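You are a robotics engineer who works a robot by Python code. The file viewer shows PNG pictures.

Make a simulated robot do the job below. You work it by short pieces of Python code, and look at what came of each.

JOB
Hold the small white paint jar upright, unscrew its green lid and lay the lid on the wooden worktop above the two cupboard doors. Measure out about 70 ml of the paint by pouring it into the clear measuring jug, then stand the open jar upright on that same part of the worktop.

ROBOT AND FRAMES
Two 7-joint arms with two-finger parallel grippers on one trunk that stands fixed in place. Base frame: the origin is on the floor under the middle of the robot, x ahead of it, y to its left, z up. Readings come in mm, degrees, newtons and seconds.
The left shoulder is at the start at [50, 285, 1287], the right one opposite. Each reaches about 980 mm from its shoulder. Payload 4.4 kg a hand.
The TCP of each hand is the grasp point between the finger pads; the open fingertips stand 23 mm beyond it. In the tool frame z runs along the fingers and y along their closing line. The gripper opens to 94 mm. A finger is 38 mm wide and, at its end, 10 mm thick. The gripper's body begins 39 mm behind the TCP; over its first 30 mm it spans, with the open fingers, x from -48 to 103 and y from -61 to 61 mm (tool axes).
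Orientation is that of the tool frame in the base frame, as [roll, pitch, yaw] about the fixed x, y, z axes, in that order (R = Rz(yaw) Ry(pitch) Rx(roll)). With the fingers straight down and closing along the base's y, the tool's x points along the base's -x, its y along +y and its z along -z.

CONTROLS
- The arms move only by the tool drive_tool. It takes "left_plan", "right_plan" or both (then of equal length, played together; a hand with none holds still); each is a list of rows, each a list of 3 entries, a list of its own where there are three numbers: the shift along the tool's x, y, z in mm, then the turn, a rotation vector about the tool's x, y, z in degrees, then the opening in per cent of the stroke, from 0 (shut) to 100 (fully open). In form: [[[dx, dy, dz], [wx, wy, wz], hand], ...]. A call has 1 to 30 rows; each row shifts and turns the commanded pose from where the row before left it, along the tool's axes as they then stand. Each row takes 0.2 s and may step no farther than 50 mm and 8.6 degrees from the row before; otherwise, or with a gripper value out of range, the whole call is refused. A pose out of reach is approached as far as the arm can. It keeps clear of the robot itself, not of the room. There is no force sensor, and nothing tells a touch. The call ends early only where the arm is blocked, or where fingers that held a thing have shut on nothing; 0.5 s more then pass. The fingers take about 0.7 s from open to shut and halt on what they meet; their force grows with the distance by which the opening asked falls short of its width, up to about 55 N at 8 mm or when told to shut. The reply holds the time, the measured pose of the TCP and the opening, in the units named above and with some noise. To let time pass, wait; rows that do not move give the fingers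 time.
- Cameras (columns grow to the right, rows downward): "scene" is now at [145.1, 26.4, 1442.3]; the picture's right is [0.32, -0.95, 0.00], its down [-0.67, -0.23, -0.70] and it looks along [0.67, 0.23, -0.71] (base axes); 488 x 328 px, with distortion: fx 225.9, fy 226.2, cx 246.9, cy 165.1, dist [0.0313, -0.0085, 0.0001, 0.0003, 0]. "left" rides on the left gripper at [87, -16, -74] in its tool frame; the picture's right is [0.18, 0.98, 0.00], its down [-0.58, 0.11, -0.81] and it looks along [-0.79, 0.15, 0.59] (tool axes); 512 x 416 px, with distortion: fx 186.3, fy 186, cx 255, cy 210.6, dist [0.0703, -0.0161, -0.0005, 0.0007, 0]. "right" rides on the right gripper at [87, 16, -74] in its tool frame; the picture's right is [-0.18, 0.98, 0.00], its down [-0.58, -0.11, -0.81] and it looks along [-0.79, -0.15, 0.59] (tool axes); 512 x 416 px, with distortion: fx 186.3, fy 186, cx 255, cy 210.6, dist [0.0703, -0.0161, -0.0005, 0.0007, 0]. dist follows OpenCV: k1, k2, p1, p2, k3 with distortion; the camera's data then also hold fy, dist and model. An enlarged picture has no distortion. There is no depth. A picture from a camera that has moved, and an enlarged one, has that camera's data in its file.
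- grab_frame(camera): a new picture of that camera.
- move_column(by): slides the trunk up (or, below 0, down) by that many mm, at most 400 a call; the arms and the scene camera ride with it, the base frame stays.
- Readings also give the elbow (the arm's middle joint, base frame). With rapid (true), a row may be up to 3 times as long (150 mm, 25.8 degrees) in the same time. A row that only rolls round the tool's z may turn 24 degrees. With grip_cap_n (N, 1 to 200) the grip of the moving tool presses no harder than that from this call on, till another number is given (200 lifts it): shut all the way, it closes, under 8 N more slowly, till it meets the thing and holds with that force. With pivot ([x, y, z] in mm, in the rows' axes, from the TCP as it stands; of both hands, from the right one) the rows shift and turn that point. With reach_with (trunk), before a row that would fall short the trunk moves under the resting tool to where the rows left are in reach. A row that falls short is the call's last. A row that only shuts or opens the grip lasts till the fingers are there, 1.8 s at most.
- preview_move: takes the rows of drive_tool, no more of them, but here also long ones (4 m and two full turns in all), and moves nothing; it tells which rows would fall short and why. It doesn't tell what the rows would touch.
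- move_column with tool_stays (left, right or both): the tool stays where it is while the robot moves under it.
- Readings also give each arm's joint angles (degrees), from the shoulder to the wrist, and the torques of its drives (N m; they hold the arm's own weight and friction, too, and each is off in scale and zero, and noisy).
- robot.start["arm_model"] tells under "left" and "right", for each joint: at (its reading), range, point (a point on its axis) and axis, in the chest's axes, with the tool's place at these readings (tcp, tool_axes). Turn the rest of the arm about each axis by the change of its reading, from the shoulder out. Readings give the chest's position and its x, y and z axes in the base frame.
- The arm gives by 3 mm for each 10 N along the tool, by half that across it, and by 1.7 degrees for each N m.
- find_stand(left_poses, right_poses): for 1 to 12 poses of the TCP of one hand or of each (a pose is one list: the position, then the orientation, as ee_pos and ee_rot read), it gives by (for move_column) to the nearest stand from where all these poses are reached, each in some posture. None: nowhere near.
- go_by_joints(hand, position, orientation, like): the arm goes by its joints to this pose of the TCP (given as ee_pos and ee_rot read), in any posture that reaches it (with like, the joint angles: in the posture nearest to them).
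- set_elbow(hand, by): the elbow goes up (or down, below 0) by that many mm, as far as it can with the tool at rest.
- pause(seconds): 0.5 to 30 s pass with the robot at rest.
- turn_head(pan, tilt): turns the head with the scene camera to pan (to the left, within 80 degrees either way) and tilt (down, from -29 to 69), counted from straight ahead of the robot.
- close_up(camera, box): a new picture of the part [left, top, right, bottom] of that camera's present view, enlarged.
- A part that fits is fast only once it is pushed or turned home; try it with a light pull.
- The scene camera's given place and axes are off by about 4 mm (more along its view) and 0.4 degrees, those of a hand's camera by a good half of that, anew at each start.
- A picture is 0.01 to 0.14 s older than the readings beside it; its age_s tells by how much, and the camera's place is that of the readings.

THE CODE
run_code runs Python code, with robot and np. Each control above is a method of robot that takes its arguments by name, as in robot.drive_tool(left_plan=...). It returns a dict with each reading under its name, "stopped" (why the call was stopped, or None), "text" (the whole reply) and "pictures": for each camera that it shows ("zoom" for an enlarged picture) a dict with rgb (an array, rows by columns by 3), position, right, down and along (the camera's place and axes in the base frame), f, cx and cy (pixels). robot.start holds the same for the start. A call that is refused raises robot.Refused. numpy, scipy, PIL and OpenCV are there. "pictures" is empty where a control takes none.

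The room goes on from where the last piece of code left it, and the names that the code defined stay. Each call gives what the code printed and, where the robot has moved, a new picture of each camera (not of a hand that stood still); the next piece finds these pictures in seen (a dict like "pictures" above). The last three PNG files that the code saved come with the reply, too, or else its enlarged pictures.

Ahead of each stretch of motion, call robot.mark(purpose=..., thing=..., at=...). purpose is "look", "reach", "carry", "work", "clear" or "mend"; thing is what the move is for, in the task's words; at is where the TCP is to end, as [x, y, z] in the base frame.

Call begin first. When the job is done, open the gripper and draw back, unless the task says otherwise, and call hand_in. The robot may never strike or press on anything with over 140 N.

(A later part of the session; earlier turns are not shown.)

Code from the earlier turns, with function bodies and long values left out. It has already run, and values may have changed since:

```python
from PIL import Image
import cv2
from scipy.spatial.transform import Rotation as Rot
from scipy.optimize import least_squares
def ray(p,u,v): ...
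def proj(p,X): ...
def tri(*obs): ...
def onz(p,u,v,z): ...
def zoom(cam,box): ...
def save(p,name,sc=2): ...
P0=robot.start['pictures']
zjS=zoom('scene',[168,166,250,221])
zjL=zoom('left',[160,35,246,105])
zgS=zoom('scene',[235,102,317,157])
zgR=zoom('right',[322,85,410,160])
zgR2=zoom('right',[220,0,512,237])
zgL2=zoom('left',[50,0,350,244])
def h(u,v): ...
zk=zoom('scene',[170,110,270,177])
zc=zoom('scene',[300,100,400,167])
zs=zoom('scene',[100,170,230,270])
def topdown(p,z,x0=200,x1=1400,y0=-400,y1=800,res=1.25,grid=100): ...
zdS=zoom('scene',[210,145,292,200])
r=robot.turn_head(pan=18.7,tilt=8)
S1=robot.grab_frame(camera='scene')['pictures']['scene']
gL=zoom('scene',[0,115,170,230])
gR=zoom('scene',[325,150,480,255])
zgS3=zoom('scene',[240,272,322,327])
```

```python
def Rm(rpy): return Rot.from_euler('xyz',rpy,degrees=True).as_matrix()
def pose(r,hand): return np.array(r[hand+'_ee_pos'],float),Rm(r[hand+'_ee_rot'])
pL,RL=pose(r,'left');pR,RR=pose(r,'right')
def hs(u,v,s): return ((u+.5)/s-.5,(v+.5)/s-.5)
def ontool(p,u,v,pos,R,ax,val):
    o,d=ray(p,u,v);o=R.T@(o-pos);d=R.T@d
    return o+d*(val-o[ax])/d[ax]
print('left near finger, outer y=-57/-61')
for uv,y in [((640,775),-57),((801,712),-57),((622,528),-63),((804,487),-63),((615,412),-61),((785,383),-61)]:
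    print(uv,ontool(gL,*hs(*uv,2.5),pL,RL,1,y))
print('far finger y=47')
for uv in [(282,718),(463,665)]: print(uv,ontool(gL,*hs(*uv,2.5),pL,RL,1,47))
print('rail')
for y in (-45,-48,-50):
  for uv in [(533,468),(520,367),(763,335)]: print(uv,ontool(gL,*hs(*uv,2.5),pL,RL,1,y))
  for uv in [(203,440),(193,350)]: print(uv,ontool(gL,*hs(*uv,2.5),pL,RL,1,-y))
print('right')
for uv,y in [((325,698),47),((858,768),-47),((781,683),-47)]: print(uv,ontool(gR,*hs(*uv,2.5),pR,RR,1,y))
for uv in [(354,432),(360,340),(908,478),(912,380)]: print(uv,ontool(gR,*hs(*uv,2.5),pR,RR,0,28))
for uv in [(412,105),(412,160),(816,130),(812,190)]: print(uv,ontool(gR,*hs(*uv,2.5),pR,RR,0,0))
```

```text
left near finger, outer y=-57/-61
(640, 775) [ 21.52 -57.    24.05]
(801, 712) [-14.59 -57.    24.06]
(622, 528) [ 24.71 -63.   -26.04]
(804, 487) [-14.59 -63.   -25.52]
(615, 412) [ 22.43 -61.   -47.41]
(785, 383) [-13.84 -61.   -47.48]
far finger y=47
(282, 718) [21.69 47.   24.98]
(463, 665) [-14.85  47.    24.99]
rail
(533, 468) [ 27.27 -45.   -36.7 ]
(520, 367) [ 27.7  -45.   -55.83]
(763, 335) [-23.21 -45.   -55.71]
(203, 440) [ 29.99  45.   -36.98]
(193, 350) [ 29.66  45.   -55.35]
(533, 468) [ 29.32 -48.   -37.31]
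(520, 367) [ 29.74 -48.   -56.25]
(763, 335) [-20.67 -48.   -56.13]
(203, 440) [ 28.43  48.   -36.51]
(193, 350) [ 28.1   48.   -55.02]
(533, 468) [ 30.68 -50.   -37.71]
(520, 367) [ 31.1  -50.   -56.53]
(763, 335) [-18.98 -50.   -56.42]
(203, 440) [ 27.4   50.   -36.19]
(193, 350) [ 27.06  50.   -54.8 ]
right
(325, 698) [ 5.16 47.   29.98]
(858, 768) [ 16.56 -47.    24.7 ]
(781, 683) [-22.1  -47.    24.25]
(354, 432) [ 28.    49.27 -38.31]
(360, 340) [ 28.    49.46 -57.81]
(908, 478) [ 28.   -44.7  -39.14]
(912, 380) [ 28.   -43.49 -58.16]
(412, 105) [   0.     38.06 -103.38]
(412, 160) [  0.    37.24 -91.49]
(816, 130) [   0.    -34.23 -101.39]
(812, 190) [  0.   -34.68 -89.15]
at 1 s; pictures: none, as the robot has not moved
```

```python
print('shelf',[ (ray(S1,*uv)) for uv in [(290,135)]])
robot.mark(purpose='look',thing='paint jar and measuring jug')
r=robot.turn_head(pan=22,tilt=38)
S2=robot.grab_frame(camera='scene')['pictures']['scene']
def zoom_at(cam,X,w=82,p=None):
    if p is None: p=robot.grab_frame(camera=cam)['pictures'][cam]
    u,v=proj(p,X)[0];H,W=p['rgb'].shape[:2];hh=w*H/W
    l=np.clip(u-w/2,0,W-w);t=np.clip(v-hh/2,0,H-hh)
    return zoom(cam,[l,t,l+w,t+hh])
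zjS4=zoom_at('scene',[505,267,905]);zgS4=zoom_at('scene',[812,147,960])
def circ(c,r,z,n=180):
    a=np.linspace(0,2*np.pi,n,endpoint=False);return np.stack([c[0]+r*np.cos(a),c[1]+r*np.sin(a),np.full(n,z)],1)
def overlay(p,curves,name,sc=2):
    im=Image.fromarray(np.array(p['rgb']).astype(np.uint8));im=np.array(im.resize((int(im.width*sc),int(im.height*sc)),Image.LANCZOS))
    cols=[(255,0,0),(0,0,255),(255,0,255),(0,255,255),(255,255,0),(0,255,0)]
    for i,c in enumerate(curves):
        for u,v in proj(p,c):
            if abs(u)<5000 and abs(v)<5000: cv2.circle(im,(int(round((u+.5)*sc-.5)),int(round((v+.5)*sc-.5))),1,cols[i%6],-1)
    Image.fromarray(im).save(name)
# hand-picked edge points (2x pictures)
topS=[(302,260),(325,190),(400,132),(480,120),(570,145),(625,225),(600,300),(530,353),(445,369),(370,354),(320,312)]
lidbS=[(340,368),(380,393),(450,406),(520,395),(580,360),(615,315)]
botS=[(365,465),(410,505),(480,521),(550,508),(600,475),(630,430)]
topL=[(265,400),(285,310),(340,252),(420,230),(520,262),(600,340),(650,440),(657,540),(610,635),(510,675),(400,640),(300,530)]
lidbL=[(380,212),(440,203),(520,228),(590,290),(640,375)]
botL=[(420,152),(480,136),(560,160),(640,240),(680,330)]
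def fitcirc(P):
    P=np.array(P)[:,:2];A=np.c_[2*P,np.ones(len(P))];s=np.linalg.lstsq(A,(P**2).sum(1),rcond=None)[0];r=np.sqrt(s[2]+s[0]**2+s[1]**2)
    return s[:2],r,np.std(np.linalg.norm(P-s[:2],axis=1))
for nm,p,pts,zz in [('topS',zjS,topS,[935,938,941]),('lidbS',zjS,lidbS,[920,923,926]),('botS',zjS,botS,[875,878]),('topL',zjL,topL,[935,938,941]),('lidbL',zjL,lidbL,[923]),('botL',zjL,botL,[875,878])]:
    for z in zz: print(nm,z,fitcirc([onz(p,*h(*q),z) for q in pts]))
save(zjS4,'a.png');save(zgS4,'b.png')
```

```text
shelf [(array([ 156.2,   30.2, 1501.5]), array([ 0.99,  0.14, -0.01]))]
topS 935 (array([504.76, 270.45]), np.float64(39.11902949946827), np.float64(0.5918360409405409))
topS 938 (array([502.63, 269.01]), np.float64(38.88769283773011), np.float64(0.5883361234896777))
topS 941 (array([500.51, 267.56]), np.float64(38.656356176001054), np.float64(0.5848362060388259))
lidbS 920 (array([504.47, 270.89]), np.float64(38.77920908341578), np.float64(0.1476673985716062))
lidbS 923 (array([502.4 , 269.49]), np.float64(38.556468077772195), np.float64(0.14681922281876886))
lidbS 926 (array([500.34, 268.08]), np.float64(38.333727072119686), np.float64(0.14597104706591194))
botS 875 (array([500.86, 267.59]), np.float64(36.37271894770891), np.float64(0.1760790926949874))
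botS 878 (array([498.98, 266.31]), np.float64(36.18037246993079), np.float64(0.1751479499520151))
topL 935 (array([510.88, 266.45]), np.float64(38.91638735562789), np.float64(0.2637025074575964))
topL 938 (array([509.74, 267.  ]), np.float64(38.70054494100966), np.float64(0.2622399311544494))
topL 941 (array([508.6 , 267.56]), np.float64(38.48470252639003), np.float64(0.2607773548513102))
lidbL 923 (array([507.76, 266.22]), np.float64(36.981656884388585), np.float64(0.12862901050996892))
botL 875 (array([508.64, 267.38]), np.float64(36.43259320698294), np.float64(0.2144315367573899))
botL 878 (array([507.62, 267.87]), np.float64(36.25070307615255), np.float64(0.21336098490134447))
at 3 s; pictures: scene, a.png, b.png
```

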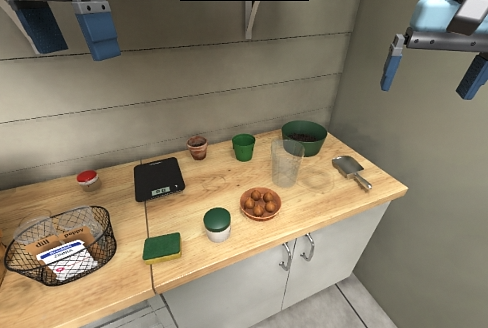

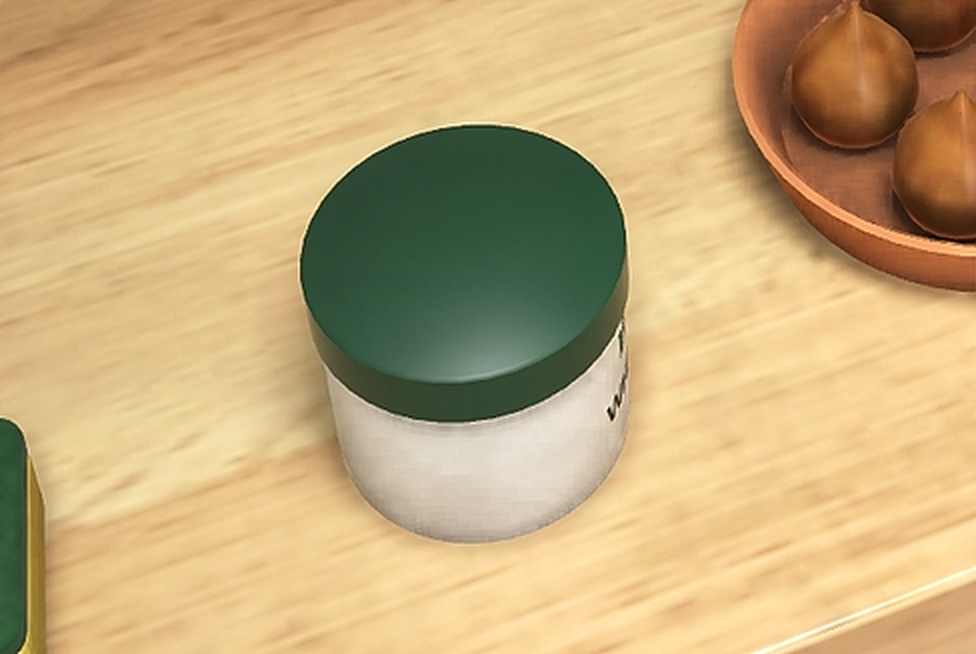

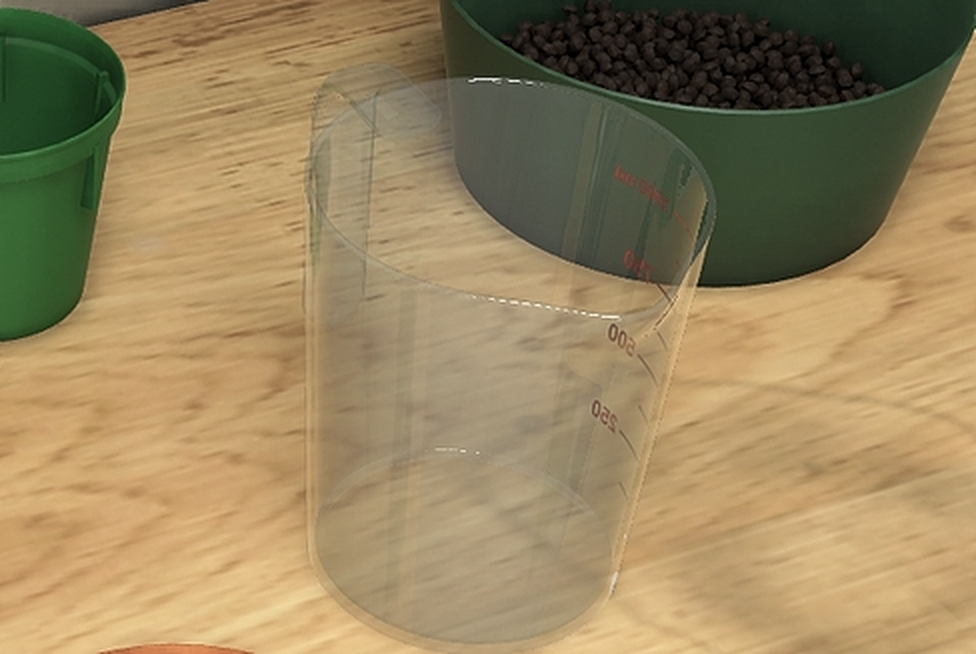

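```python
def corr(p,e):
    A=np.stack([p['right'],p['down'],p['along']],1)
    U,_,Vt=np.linalg.svd(A);A=U@Vt
    A2=A@Rot.from_rotvec(e[3:],degrees=True).as_matrix()
    q=dict(p);q['position']=np.array(p['position'])+A@e[:3];q['right'],q['down'],q['along']=A2.T
    return q
PTS={'k1':[('right',zgR2,h(765,189),.6),('left',zgL2,h(547,460),.6),('scene',zk,h(555,431),.6)],
'k2':[('right',zgR2,h(821,287),.6),('left',zgL2,h(609,525),.6),('scene',zk,h(462,288),.6)],
'c':[('right',zgR2,h(8,577),1),('left',zgL2,h(27,543),1),('scene',zc,h(898,488),1.5)],
'far':[('right',zgR2,h(383,757),1),('left',zgL2,h(440,762),1)]}
KNOWN=[('scene',gL,hs(282,718,2.5),pL+RL@[19,47,23],2),('scene',gL,hs(463,665,2.5),pL+RL@[-19,47,23],2),
('scene',gL,hs(640,775,2.5),pL+RL@[18,-57,23],2),('scene',gL,hs(801,712,2.5),pL+RL@[-18,-57,23],2),
('scene',gR,hs(858,768,2.5),pR+RR@[19,-47,23],2),('scene',gR,hs(781,683,2.5),pR+RR@[-19,-47,23],2),('scene',gR,hs(325,698,2.5),pR+RR@[19,47,23],2)]
CIRC=[('scene',zjS,[h(*q) for q in topS],'top'),('scene',zjS,[h(*q) for q in lidbS],'lb'),('scene',zjS,[h(*q) for q in botS],'bot'),
('left',zjL,[h(*q) for q in topL],'top'),('left',zjL,[h(*q) for q in lidbL],'lb'),('left',zjL,[h(*q) for q in botL],'bot')]
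cams=['scene','left','right']
def bundle():
    names=list(PTS)
    x0=np.r_[np.zeros(18),875,505,267,66,50,38.5,36.5]
    for n in names: x0=np.r_[x0,onz(PTS[n][0][1],*PTS[n][0][2],875)[:2]]
    def res(x):
        E={c:x[6*i:6*i+6] for i,c in enumerate(cams)};zt,jx,jy,H,hb,rl,rb=x[18:25]
        out=[E['scene']/[2.5,2.5,4,.3,.3,.3],E['left']/[1.4,1.4,2.2,.17,.17,.17],E['right']/[1.4,1.4,2.2,.17,.17,.17]]
        for i,n in enumerate(names):
            X=np.r_[x[25+2*i:27+2*i],zt]
            for c,p,uv,s in PTS[n]: out.append((proj(corr(p,E[c]),X)[0]-uv)/s)
        for c,p,uv,X,s in KNOWN: out.append((proj(corr(p,E[c]),X)[0]-uv)/s)
        for c,p,pts,k in CIRC:
            z,rr={'top':(zt+H,rl),'lb':(zt+hb,rl),'bot':(zt,rb)}[k];q=corr(p,E[c])
            out.append(np.array([np.linalg.norm(onz(q,*uv,z)[:2]-[jx,jy])-rr for uv in pts])/.6)
        return np.concatenate(out)
    s=least_squares(res,x0);sd=np.sqrt(np.diag(np.linalg.inv(s.jac.T@s.jac)))
    print('cost',2*s.cost,len(s.fun)-len(x0));print(s.x[:18].reshape(3,6));print(s.x[18:25],sd[18:25])
    return {c:s.x[6*i:6*i+6] for i,c in enumerate(cams)},s.x[18:25]
E,J=bundle()
AM=robot.start['arm_model']
def fk(hand,q,chest=np.array([0,.5,1286.5]),full=False):
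    m=AM[hand];R=np.eye(3);t=np.zeros(3);pts=[]
    for i in range(7):
        a=np.array(m['axis'][i]);a=a/np.linalg.norm(a);p=np.array(m['point'][i])
        pts.append(R@p+t+chest)
        th=np.radians(q[i]-m['at'][i]);K=np.array([[0,-a[2],a[1]],[a[2],0,-a[0]],[-a[1],a[0],0]])
        Ri=np.eye(3)+np.sin(th)*K+(1-np.cos(th))*K@K
        t=R@(p-Ri@p)+t;R=R@Ri
    P=R@np.array(m['tcp'])+t+chest;RT=R@np.array(m['tool_axes']).T
    return (P,RT,pts) if full else (P,RT)
def ik(hand,P,R,q0,chest=np.array([0,.5,1286.5]),w=0.02):
    lo,hi=np.array(AM[hand]['range']).T
    def f(q):
        p,r=fk(hand,q,chest);return np.r_[p-P,Rot.from_matrix(r@R.T).as_rotvec(degrees=True)*3,w*(q-q0)]
    s=least_squares(f,np.clip(q0,lo+.01,hi-.01),bounds=(lo,hi));return s.x,np.linalg.norm(s.fun[:6])
print(fk('left',r['left_joint angles']),fk('right',r['right_joint angles']))
def Rside(yaw,pitch):
    y,p=np.radians([yaw,pitch]);z=np.array([np.cos(y)*np.cos(p),np.sin(y)*np.cos(p),-np.sin(p)]);x=np.array([np.cos(y)*np.sin(p),np.sin(y)*np.sin(p),np.cos(p)])
    return np.stack([x,np.cross(z,x),z],1)
def Rdown(az): return Rside(az,90)   # tool x points to azimuth az
rng=np.random.default_rng(0)
for hand,yaw in [('right',45),('left',45),('left',0)]:
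    lo,hi=np.array(AM[hand]['range']).T
    print(hand,yaw)
    for k in range(8):
        q,e=ik(hand,np.array([500,260,900]),Rside(yaw,5),rng.uniform(lo,hi) if k else np.array(r[hand+'_joint angles']))
        if e<2: print(q.round(),fk(hand,q,full=True)[2][3].round())
```

```text
cost 36.4251453466252 66
[[ 0.9  -0.62  0.83  0.11  0.21  0.23]
 [ 0.46 -0.65 -3.15  0.1   0.07 -0.03]
 [-0.41 -0.75  1.95  0.04 -0.07 -0.14]]
[873.84 505.94 266.89  65.06  50.67  38.77  36.93] [3.14 1.65 1.18 1.06 1.09 0.22 0.43]
(array([ 391.13,  383.19, 1402.71]), array([[-1., -0., -0.],
       [-0.,  1.,  0.],
       [ 0.,  0., -1.]])) (array([ 582.36,  -90.08, 1347.9 ]), array([[-1., -0., -0.],
       [-0.,  1., -0.],
       [ 0., -0., -1.]]))
right 45
[ 23.  -7. -66.  78. 131.  23.  68.] [ 218. -218.  907.]
[  82.  -23. -143.   78.  -19.  -66.  -37.] [ 426. -109. 1220.]
[  18.   -9.  -60.   78.  -46.  -18. -123.] [ 185. -200.  897.]
left 45
[  21.   32.  -64.  107.  -51. -107.  -86.] [191. 494. 950.]
[  25.   34.  -69.  107.  -48. -110.  -83.] [210. 502. 964.]
[-12. -16.  -7. 107.  85.  48.  77.] [-13. 167. 888.]
[  34.   36.  -80.  107.  -40. -115.  -77.] [249. 513. 994.]
left 0
[-16. -23.  13. 115.  50. -22. 112.] [-38. 125. 908.]
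[ -11.   27.  -25.  115.  -57.  -33. -103.] [ -4. 468. 912.]
[  60.   49. -117.  115.  136.   83.  121.] [ 295.  592. 1134.]
[-13.  22. -21. 115. 125.  29.  71.] [-20. 438. 901.]
[ -16.  -23.   13.  115. -130.   22.  -68.] [-38. 125. 908.]
at 3 s; pictures: none, as the robot has not moved
```

```python
ZT=873.8
def C(p,cam): return corr(p,E[cam])
jb_S=[(300,555),(330,592),(380,619),(455,631),(520,622),(570,597),(595,565)]
jb_R=[(178,320),(215,225),(290,145),(380,97),(465,82),(530,97)]
print(fitcirc([onz(C(zgS,'scene'),*h(*q),ZT) for q in jb_S]))
print(fitcirc([onz(C(zgR,'right'),*h(*q),ZT) for q in jb_R]))
ji_R=[(187,330),(222,235),(295,155),(385,108),(465,97),(545,122),(588,190),(590,240),(310,478),(240,458),(200,410)]
print(fitcirc([onz(C(zgR,'right'),*h(*q),ZT+3) for q in ji_R]))
rim_S=[(283,160),(300,105),(370,55),(470,41),(560,52),(640,92),(692,165),(300,200),(350,235)]
rim_R=[(740,356),(830,380),(885,432),(902,500),(885,580),(830,670),(760,738),(670,790),(660,362)]
for z in (1020,1030,1040,1050):
    print(z,fitcirc([onz(C(zgS,'scene'),*h(*q),z) for q in rim_S]),fitcirc([onz(C(zgR,'right'),*h(*q),z) for q in rim_R]))
save(zdS,'a.png')
```

```text
(array([812.76, 144.4 ]), np.float64(49.817857788111624), np.float64(0.20924109917670508))
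(array([810.4 , 143.96]), np.float64(48.2906668404159), np.float64(0.22317620723937048))
(array([811.78, 144.84]), np.float64(47.828240979033616), np.float64(0.7080640848661521))
1020 (array([806.24, 143.22]), np.float64(58.37333976576277), np.float64(0.9610352171369391)) (array([811.03, 143.85]), np.float64(59.701451061450776), np.float64(0.5714481001838774))
1030 (array([790.61, 140.44]), np.float64(56.99056148705198), np.float64(0.9382697110229291)) (array([803.15, 138.38]), np.float64(58.20906622316958), np.float64(0.5571633472101836))
1040 (array([774.98, 137.66]), np.float64(55.60778320832596), np.float64(0.9155042049089009)) (array([795.26, 132.91]), np.float64(56.71668138487233), np.float64(0.5428785942365))
1050 (array([759.35, 134.88]), np.float64(54.22500492960879), np.float64(0.8927386987948523)) (array([787.38, 127.45]), np.float64(55.22429654658185), np.float64(0.5285938412628187))
at 3 s; pictures: a.png
```

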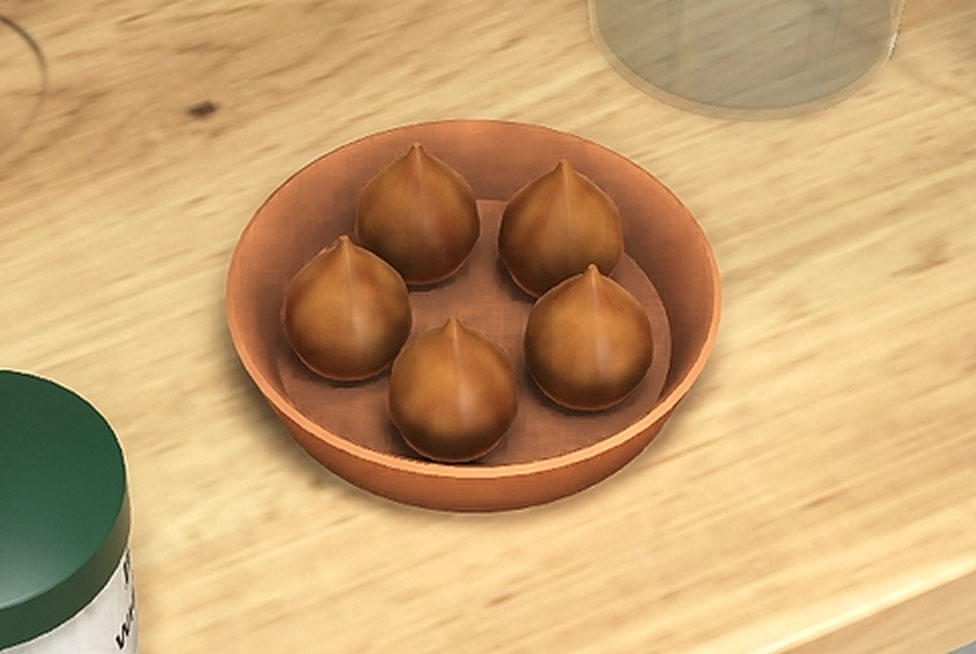

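```python
from scipy.spatial.transform import Slerp
CMD={'left':pose(r,'left'),'right':pose(r,'right')};GRIP={'left':100,'right':100}
def rows_from(start,poses,grips):
    p,R=start;out=[]
    if np.isscalar(grips): grips=[grips]*len(poses)
    for (p2,R2),g in zip(poses,grips):
        out.append([[float(v) for v in R.T@(np.array(p2)-p)],[float(v) for v in Rot.from_matrix(R.T@R2).as_rotvec(degrees=True)],float(g)]);p,R=np.array(p2,float),R2
    return out
def prof(n,ramp=3):
    w=np.minimum(1,np.minimum(np.arange(1,n+1),np.arange(n,0,-1))/(ramp+1e-9)) if ramp else np.ones(n)
    return np.cumsum(w)/w.sum()
def line(a,b,n,ramp=2):
    sl=Slerp([0,1],Rot.from_matrix([a[1],b[1]]))
    return [(np.array(a[0])+(np.array(b[0])-a[0])*s,sl(min(s,1)).as_matrix()) for s in prof(n,ramp)]
def rpy(R): return [float(v) for v in Rot.from_matrix(R).as_euler('xyz',degrees=True)]
def rep(r,hands=('left','right')):
    print('t',r['t'],'stopped',r['stopped'],'chest',r['chest position'])
    for hd in hands:
        p,R=pose(r,hd);print(hd,p,'gap',r[hd+'_finger_gap'],'err',p-CMD[hd][0],Rot.from_matrix(R@CMD[hd][1].T).as_rotvec(degrees=True),'\n  q',r[hd+'_joint angles'],'tq',r[hd+'_joint torques'],'elbow',r[hd+'_elbow'])
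def drive(left=None,right=None,gl=None,gr=None,preview=False,quiet=False,**kw):
    global r
    a={}
    if left is not None: a['left_plan']=rows_from(CMD['left'],left,GRIP['left'] if gl is None else gl)
    if right is not None: a['right_plan']=rows_from(CMD['right'],right,GRIP['right'] if gr is None else gr)
    if preview:
        x=robot.preview_move(**a);print(x['text']);return x
    r=robot.drive_tool(**a,**kw)
    for hd,ps in (('left',left),('right',right)):
        if ps is not None:
            CMD[hd]=(np.array(ps[-1][0],float),ps[-1][1]);GRIP[hd]=a[hd+'_plan'][-1][2]
    if not quiet or r['stopped']: rep(r,[k[:-5] for k in a])
    if r['stopped']: print(r['text'])
    return r
JAR=np.array([505.9,266.9]);JUG=np.array([812.3,144.5])
p0=CMD['left'][0];p1=np.r_[JAR,1010]
Lpath=[(p0+(p1-p0)*s,Rdown(180.1-200.1*s)) for s in prof(27,3)]
q=np.array(r['left_joint angles'])
for i,(p,R) in enumerate(Lpath):
    q,e=ik('left',p,R,q)
    if i%5==1: print(q.round(),round(e,1),fk('left',q,full=True)[2][3].round())
drive(left=Lpath,preview=True)
u45=np.array([1,1,0])/2**.5
for q0 in ([23,-7,-66,78,131,23,68],[40,-15,-90,78,145,35,90]):
    q,e=ik('right',np.r_[JAR,935]-u45*130,Rside(45,5),np.array(q0,float));print(q.round(),e,fk('right',q,full=True)[2][3].round())
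    qa=np.array(r['right_joint angles'])
    for s in np.linspace(0,1,9): print('   ',fk('right',qa+(q-qa)*s)[0].round())
    q,e=ik('right',np.r_[JAR,898]-u45*6,Rside(45,5),q);print(q.round(),e,fk('right',q,full=True)[2][3].round())
```

```text
[ -6. 122.  32. 120. 130. -93.  34.] 0.0 [  90.  634. 1518.]
[-19. 121.  37. 124. 122. -85.  -0.] 0.0 [ 139.  639. 1495.]
[-33. 123.  40. 126. 114. -76. -35.] 0.0 [ 192.  632. 1478.]
[-46. 127.  42. 125. 105. -68. -70.] 0.0 [ 249.  614. 1457.]
[ -58.  132.   43.  121.   98.  -61. -106.] 0.0 [ 307.  587. 1427.]
[ -66.  138.   42.  116.   94.  -54. -135.] 0.0 [ 351.  554. 1404.]
every row is in reach
[ 18.   7. -71. 103. 137.  33.  61.] 0.0063590619127528916 [ 186. -319.  890.]
    [ 582.  -90. 1348.]
    [ 572.  -16. 1261.]
    [ 545.   51. 1195.]
    [ 515.  108. 1151.]
    [ 491.  150. 1119.]
    [ 475.  176. 1089.]
    [ 464.  188. 1050.]
    [447. 186. 998.]
    [414. 175. 935.]
[ 23.  -7. -66.  78. 130.  23.  69.] 0.009807452049528634 [ 219. -215.  908.]
[ 38.  10. -91. 103. 135.  48.  84.] 0.003557214084786707 [ 304. -340.  956.]
    [ 582.  -90. 1348.]
    [ 577.  -17. 1265.]
    [ 556.   51. 1200.]
    [ 530.  108. 1152.]
    [ 507.  151. 1114.]
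    [ 488.  179. 1079.]
    [ 471.  192. 1039.]
    [449. 190. 991.]
    [414. 175. 935.]
[ 40.  -3. -88.  78. 131.  37.  93.] 0.0065597122382265345 [ 322. -243.  969.]
at 3 s; pictures: scene
```

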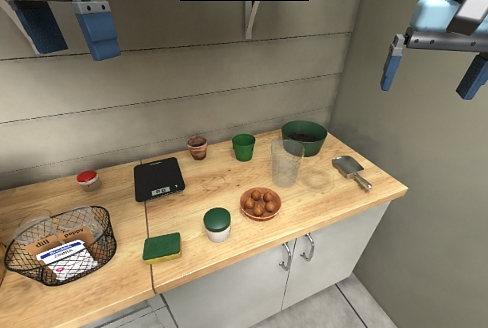

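```python
p1=np.r_[JAR,1030]
Lpath=[(p0+(p1-p0)*s,Rdown(180.1-205.1*s)) for s in prof(27,3)]
robot.mark(purpose='reach',thing='green lid',at=list(map(float,p1)))
drive(left=Lpath)
S3=robot.grab_frame(camera='scene')['pictures']['scene']
L3=robot.grab_frame(camera='left')['pictures']['left']
g3=zoom_at('scene',[506,267,1070],130)
g3b=zoom_at('scene',[506,267,970],110)
save(g3,'a.png',2.5);save(g3b,'b.png',2);save(L3,'c.png',2)
pL3,RL3=pose(r,'left')
```

```text
t 8.6 stopped None chest [0.1, 0.5, 1288.4]
left [ 506.   265.3 1031.9] gap 93.9 err [ 0.1 -1.6  1.9] [ 0.13  0.05 -0.  ] 
  q [-63.6, 137.8, 42.3, 116.5, 96.1, -56.1, -140.7] tq [20.86, 3.01, 8.61, -3.1, 0.18, 0.04, -0.03] elbow [339.7, 555.2, 1418.8]
at 9 s; pictures: scene, left, a.png, b.png, c.png
```

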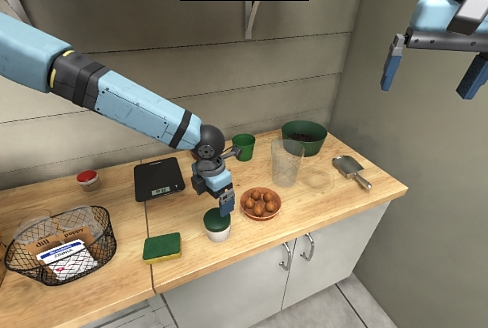

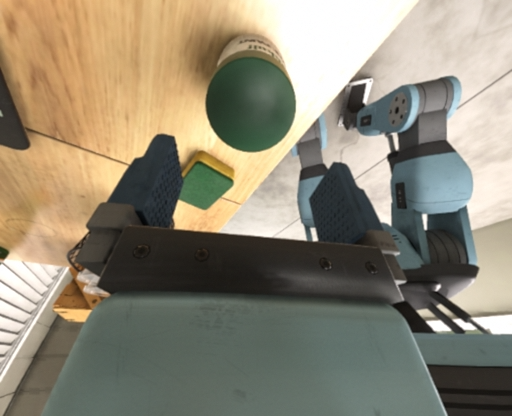

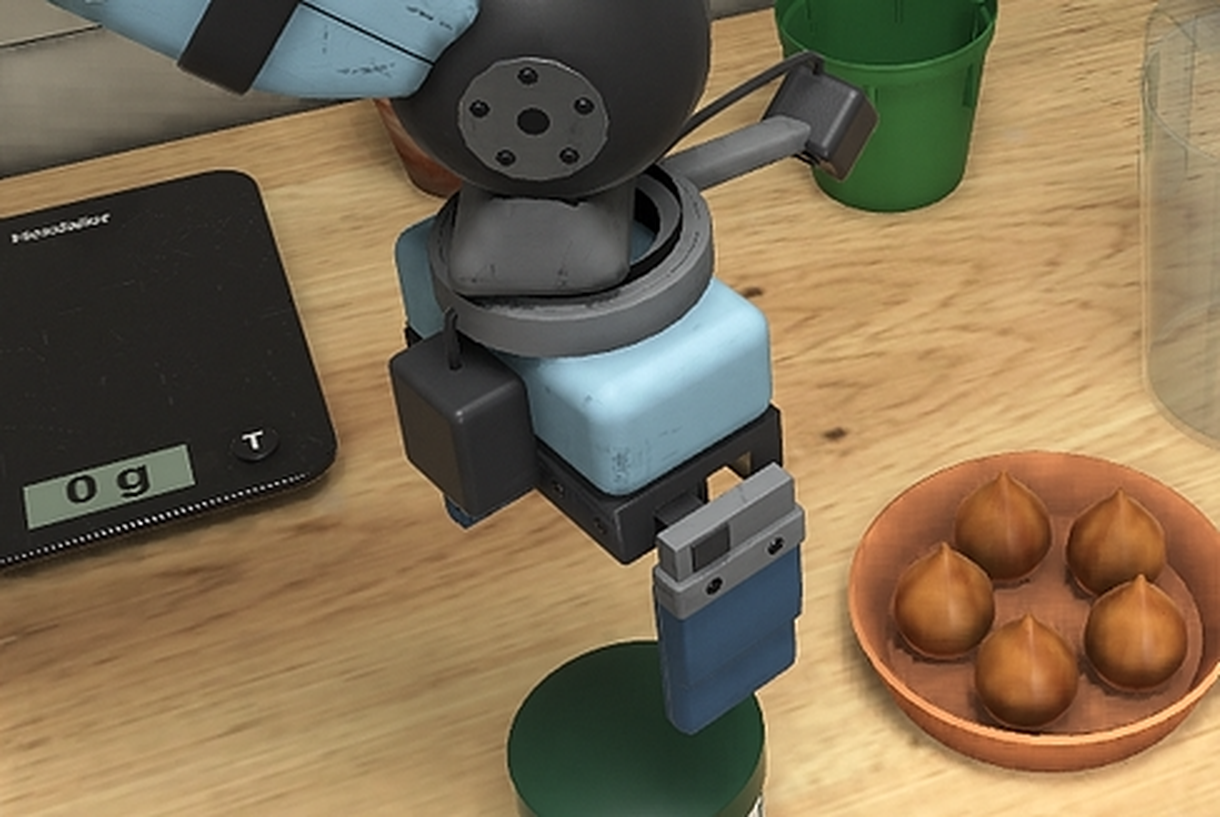

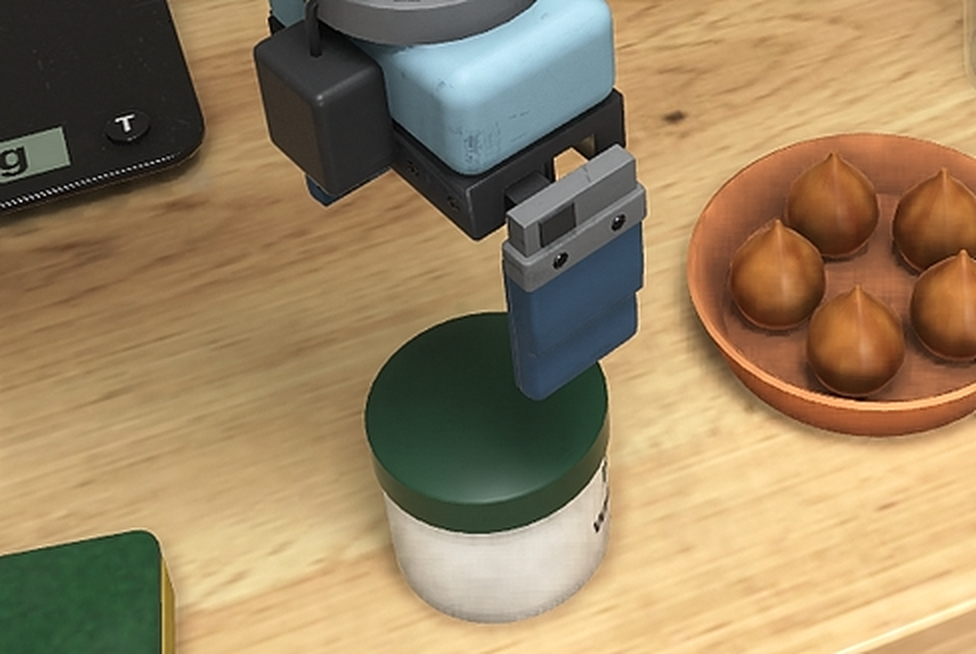

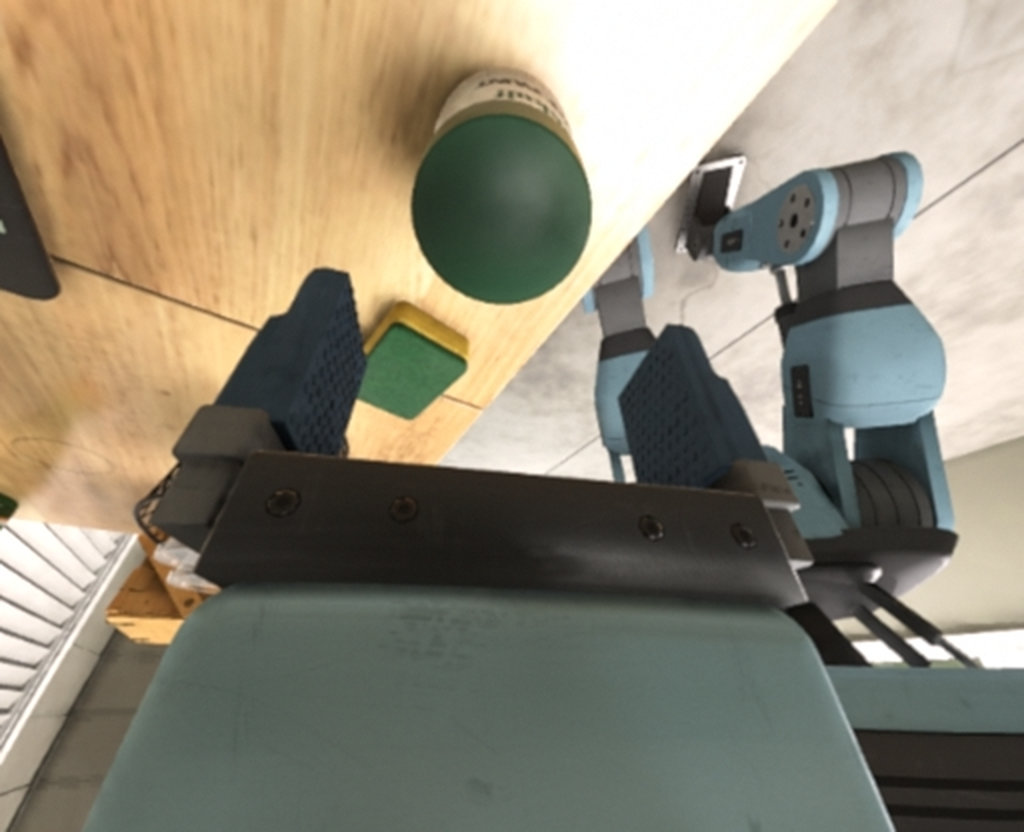

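```python
for uv in [(390,362),(460,413),(475,522),(407,462)]: print('bump',uv,ontool(C(g3,'scene'),*hs(*uv,2.5),pL3,RL3,0,-48))
for uv,y in [((688,735),57),((793,665),57),((627,565),47),((622,512),47),((780,408),47)]: print(uv,ontool(C(g3,'scene'),*hs(*uv,2.5),pL3,RL3,1,y))
for uv in [(843,180),(878,117),(808,55),(765,112)]: print('cam',uv,ontool(C(g3,'scene'),*hs(*uv,2.5),pL3,RL3,1,-5))
zjL3=zoom('left',[170,25,335,159])
zlab=zoom('left',[208,20,294,90])
zedge=zoom('left',[150,120,330,266])
save(zjL3,'a.png');save(np.rot90(zlab['rgb'],2),'b.png');save(zedge,'c.png')
overlay(C(zjL3,'left'),[circ(JAR,38.7,ZT+65),circ(JAR,38.7,ZT+50.6),circ(JAR,36.9,ZT)],'a.png')
```

```text
bump (390, 362) [-48.   -16.   -77.51]
bump (460, 413) [-48.    15.58 -81.57]
bump (475, 522) [-48.    13.4  -43.72]
bump (407, 462) [-48.   -17.67 -42.54]
(688, 735) [-20.86  57.    21.41]
(793, 665) [15.24 57.   22.43]
(627, 565) [-26.97  47.   -39.06]
(622, 512) [-26.62  47.   -57.06]
(780, 408) [ 23.24  47.   -59.76]
cam (843, 180) [ 91.03  -5.   -69.43]
cam (878, 117) [104.54  -5.   -84.49]
cam (808, 55) [  79.9    -5.   -115.84]
cam (765, 112) [  64.47   -5.   -104.83]
at 9 s; pictures: b.png, c.png, a.png
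```

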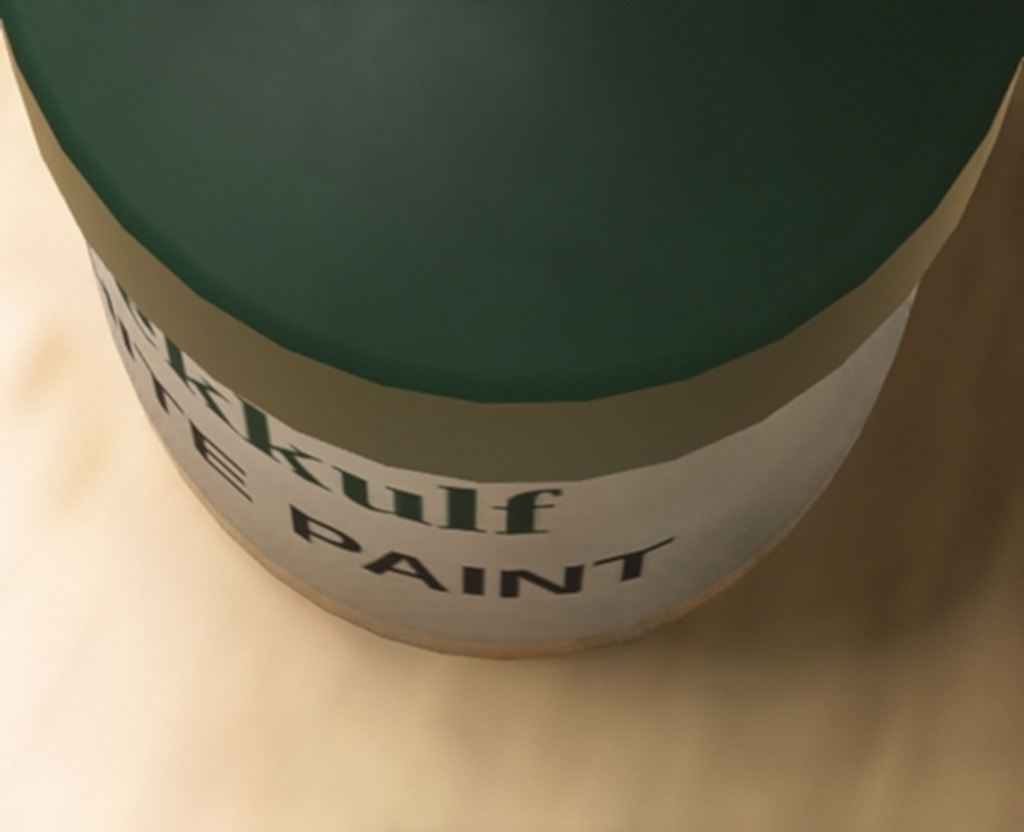

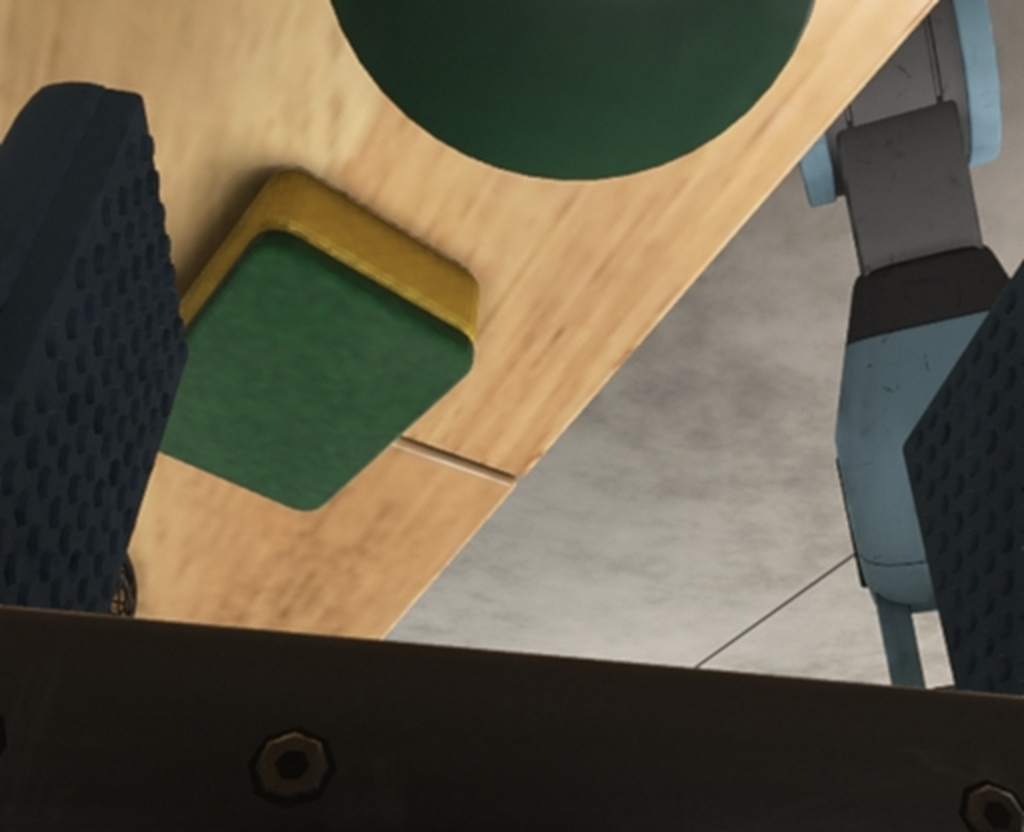

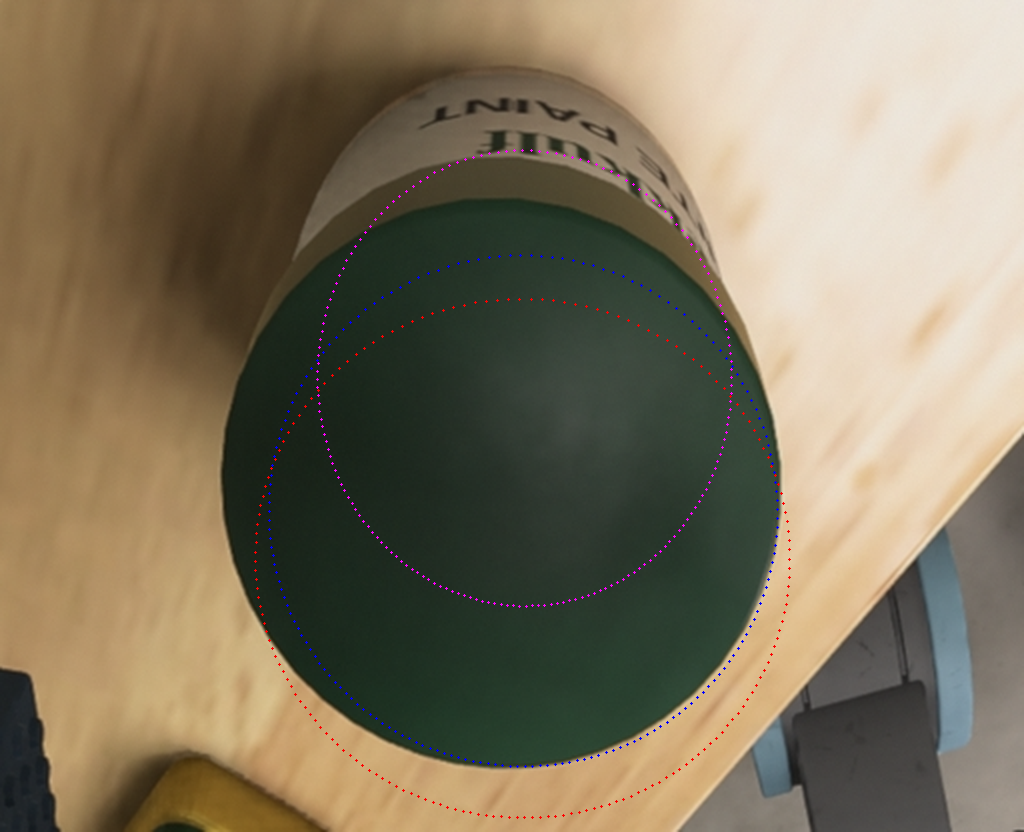

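```python
for p in (L3,zjL3,zjL,zgL2): print({k:(np.round(v,4).tolist() if isinstance(v,np.ndarray) else v) for k,v in p.items() if k!='rgb'})
print(RL3.T@(L3['position']-pL3), r['left_ee_rot'])
def box(pos,R,lo,hi,n=15):
    P=[]
    for ax in range(3):
        o=[a for a in range(3) if a!=ax]
        for a in (lo,hi):
            for b in (lo,hi):
                for t in np.linspace(lo[ax],hi[ax],n):
                    v=np.zeros(3);v[ax]=t;v[o[0]]=a[o[0]];v[o[1]]=b[o[1]];P.append(pos+R@v)
    return np.array(P)
cur=[circ(JAR,38.7,ZT+65),circ(JAR,36.9,ZT),box(pL3,RL3,[-19,47,-27],[19,57,23]),box(pL3,RL3,[-19,-57,-27],[19,-47,23]),box(pL3,RL3,[-25.5,-47,-58],[25.5,47,-39])]
overlay(L3,cur,'a.png',2.5)
overlay(C(g3b,'scene'),cur,'b.png',2)
overlay(zjL3,cur,'c.png',2)
```

```text
{'position': [593.4, 243.8, 1102.9], 'right': [-0.2484, -0.9687, -0.0028], 'down': [-0.5726, 0.1445, 0.807], 'along': [-0.7812, 0.202, -0.5905], 'f': 186.3, 'cx': 255.0, 'cy': 210.6, 'fy': 186.0, 'dist': [0.0703, -0.0161, -0.0005, 0.0007, 0.0], 'model': 'radial', 'age_s': 0.13}
{'position': [593.4, 243.8, 1102.9], 'right': [-0.2484, -0.9687, -0.0028], 'down': [-0.5726, 0.1445, 0.807], 'along': [-0.7812, 0.202, -0.5905], 'f': 588.2, 'cx': 263.7, 'cy': 567.1, 'age_s': 0.13}
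{'position': [305.6, 366.4, 1475.9], 'right': [-0.1839, 0.983, -0.0002], 'down': [0.5802, 0.1087, 0.8071], 'along': [0.7934, 0.1484, -0.5904], 'f': 1145.0, 'cx': 565.3, 'cy': 1038.1, 'age_s': 0.13}
{'position': [305.6, 366.4, 1475.9], 'right': [-0.1839, 0.983, -0.0002], 'down': [0.5802, 0.1087, 0.8071], 'along': [0.7934, 0.1484, -0.5904], 'f': 331.8, 'cx': 345.8, 'cy': 355.1, 'age_s': 0.13}
[ 88.17 -17.58 -71.12] [-179.9, 0.1, -25.0]
at 9 s; pictures: a.png, b.png, c.png
```

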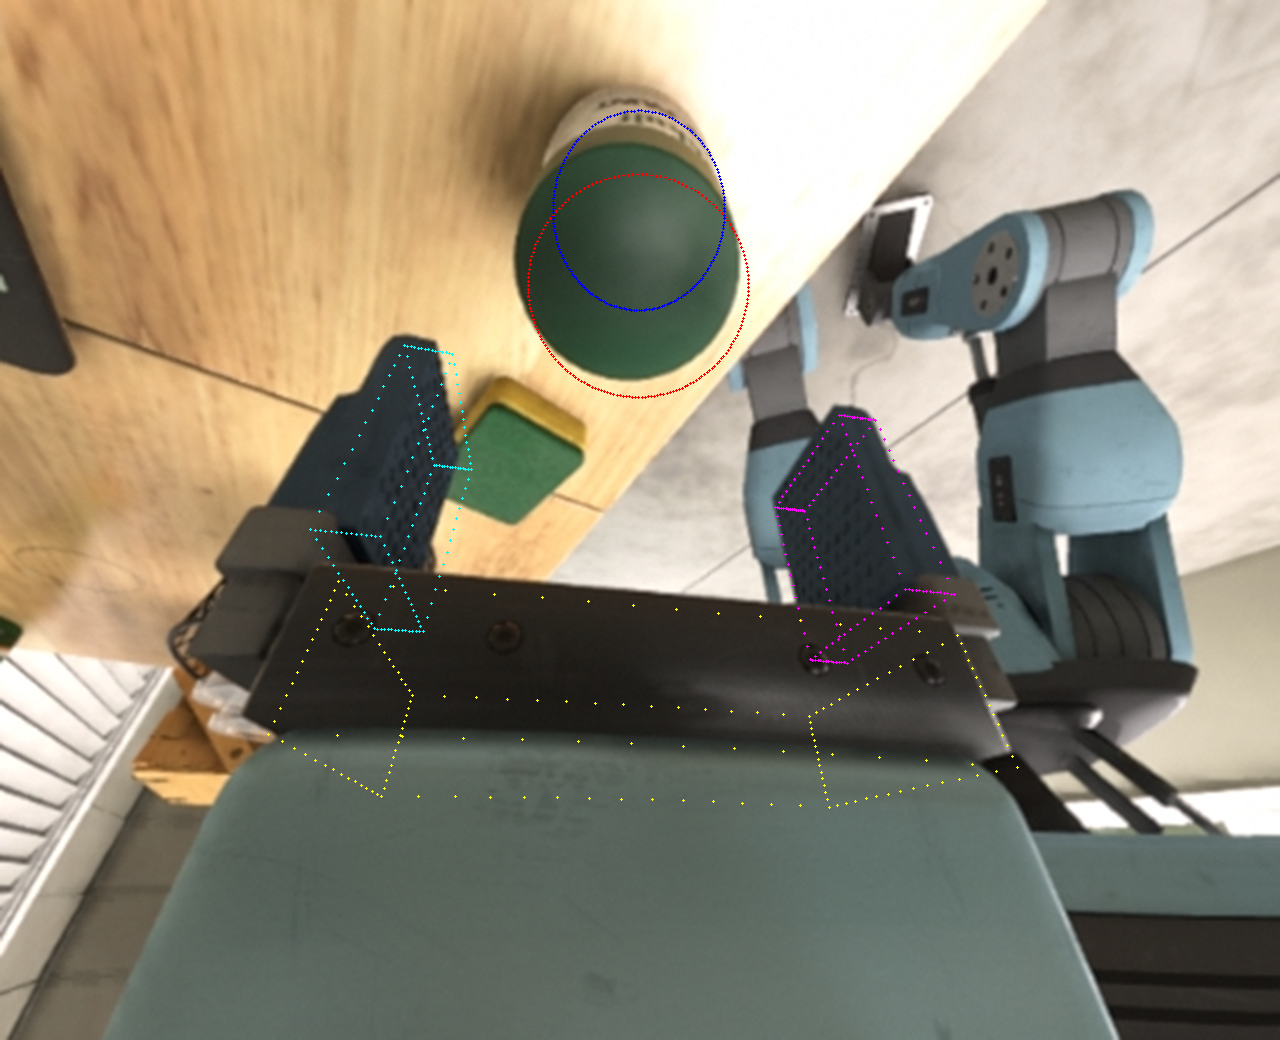

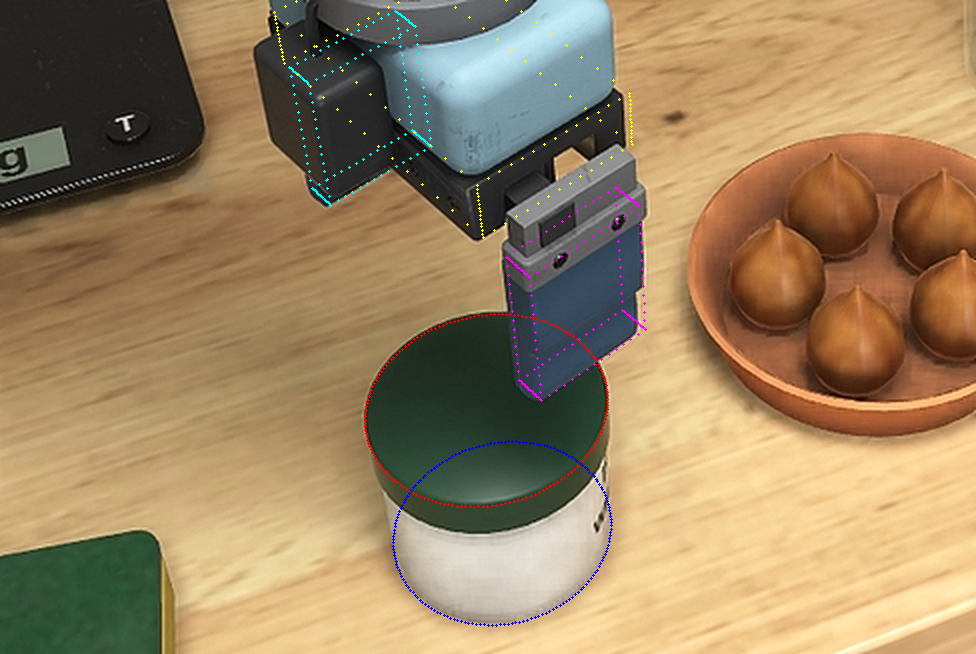

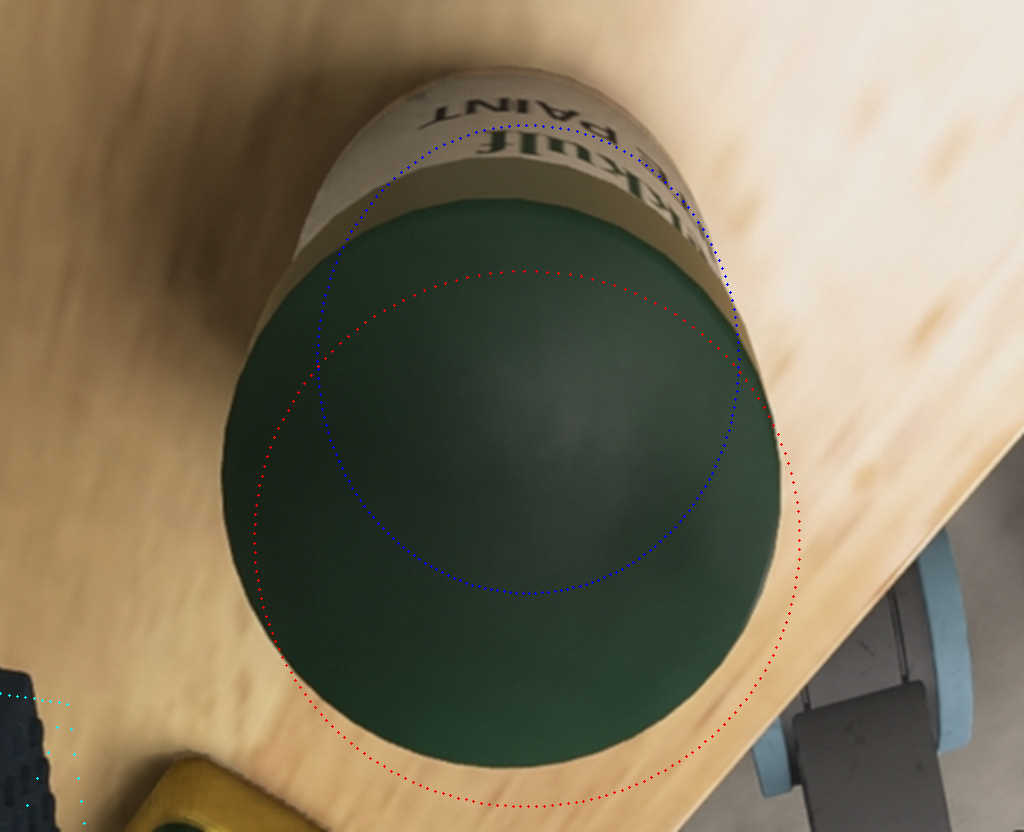

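```python
x=robot.grab_frame(camera='left');print(x['text'])
fL=zoom('left',[100,110,400,354]);fR=zoom('right',[110,110,410,354])
save(fL,'a.png',2.5);save(fR,'b.png',2.5)
```

```text
taken
at 9 s; pictures: a.png, b.png
```

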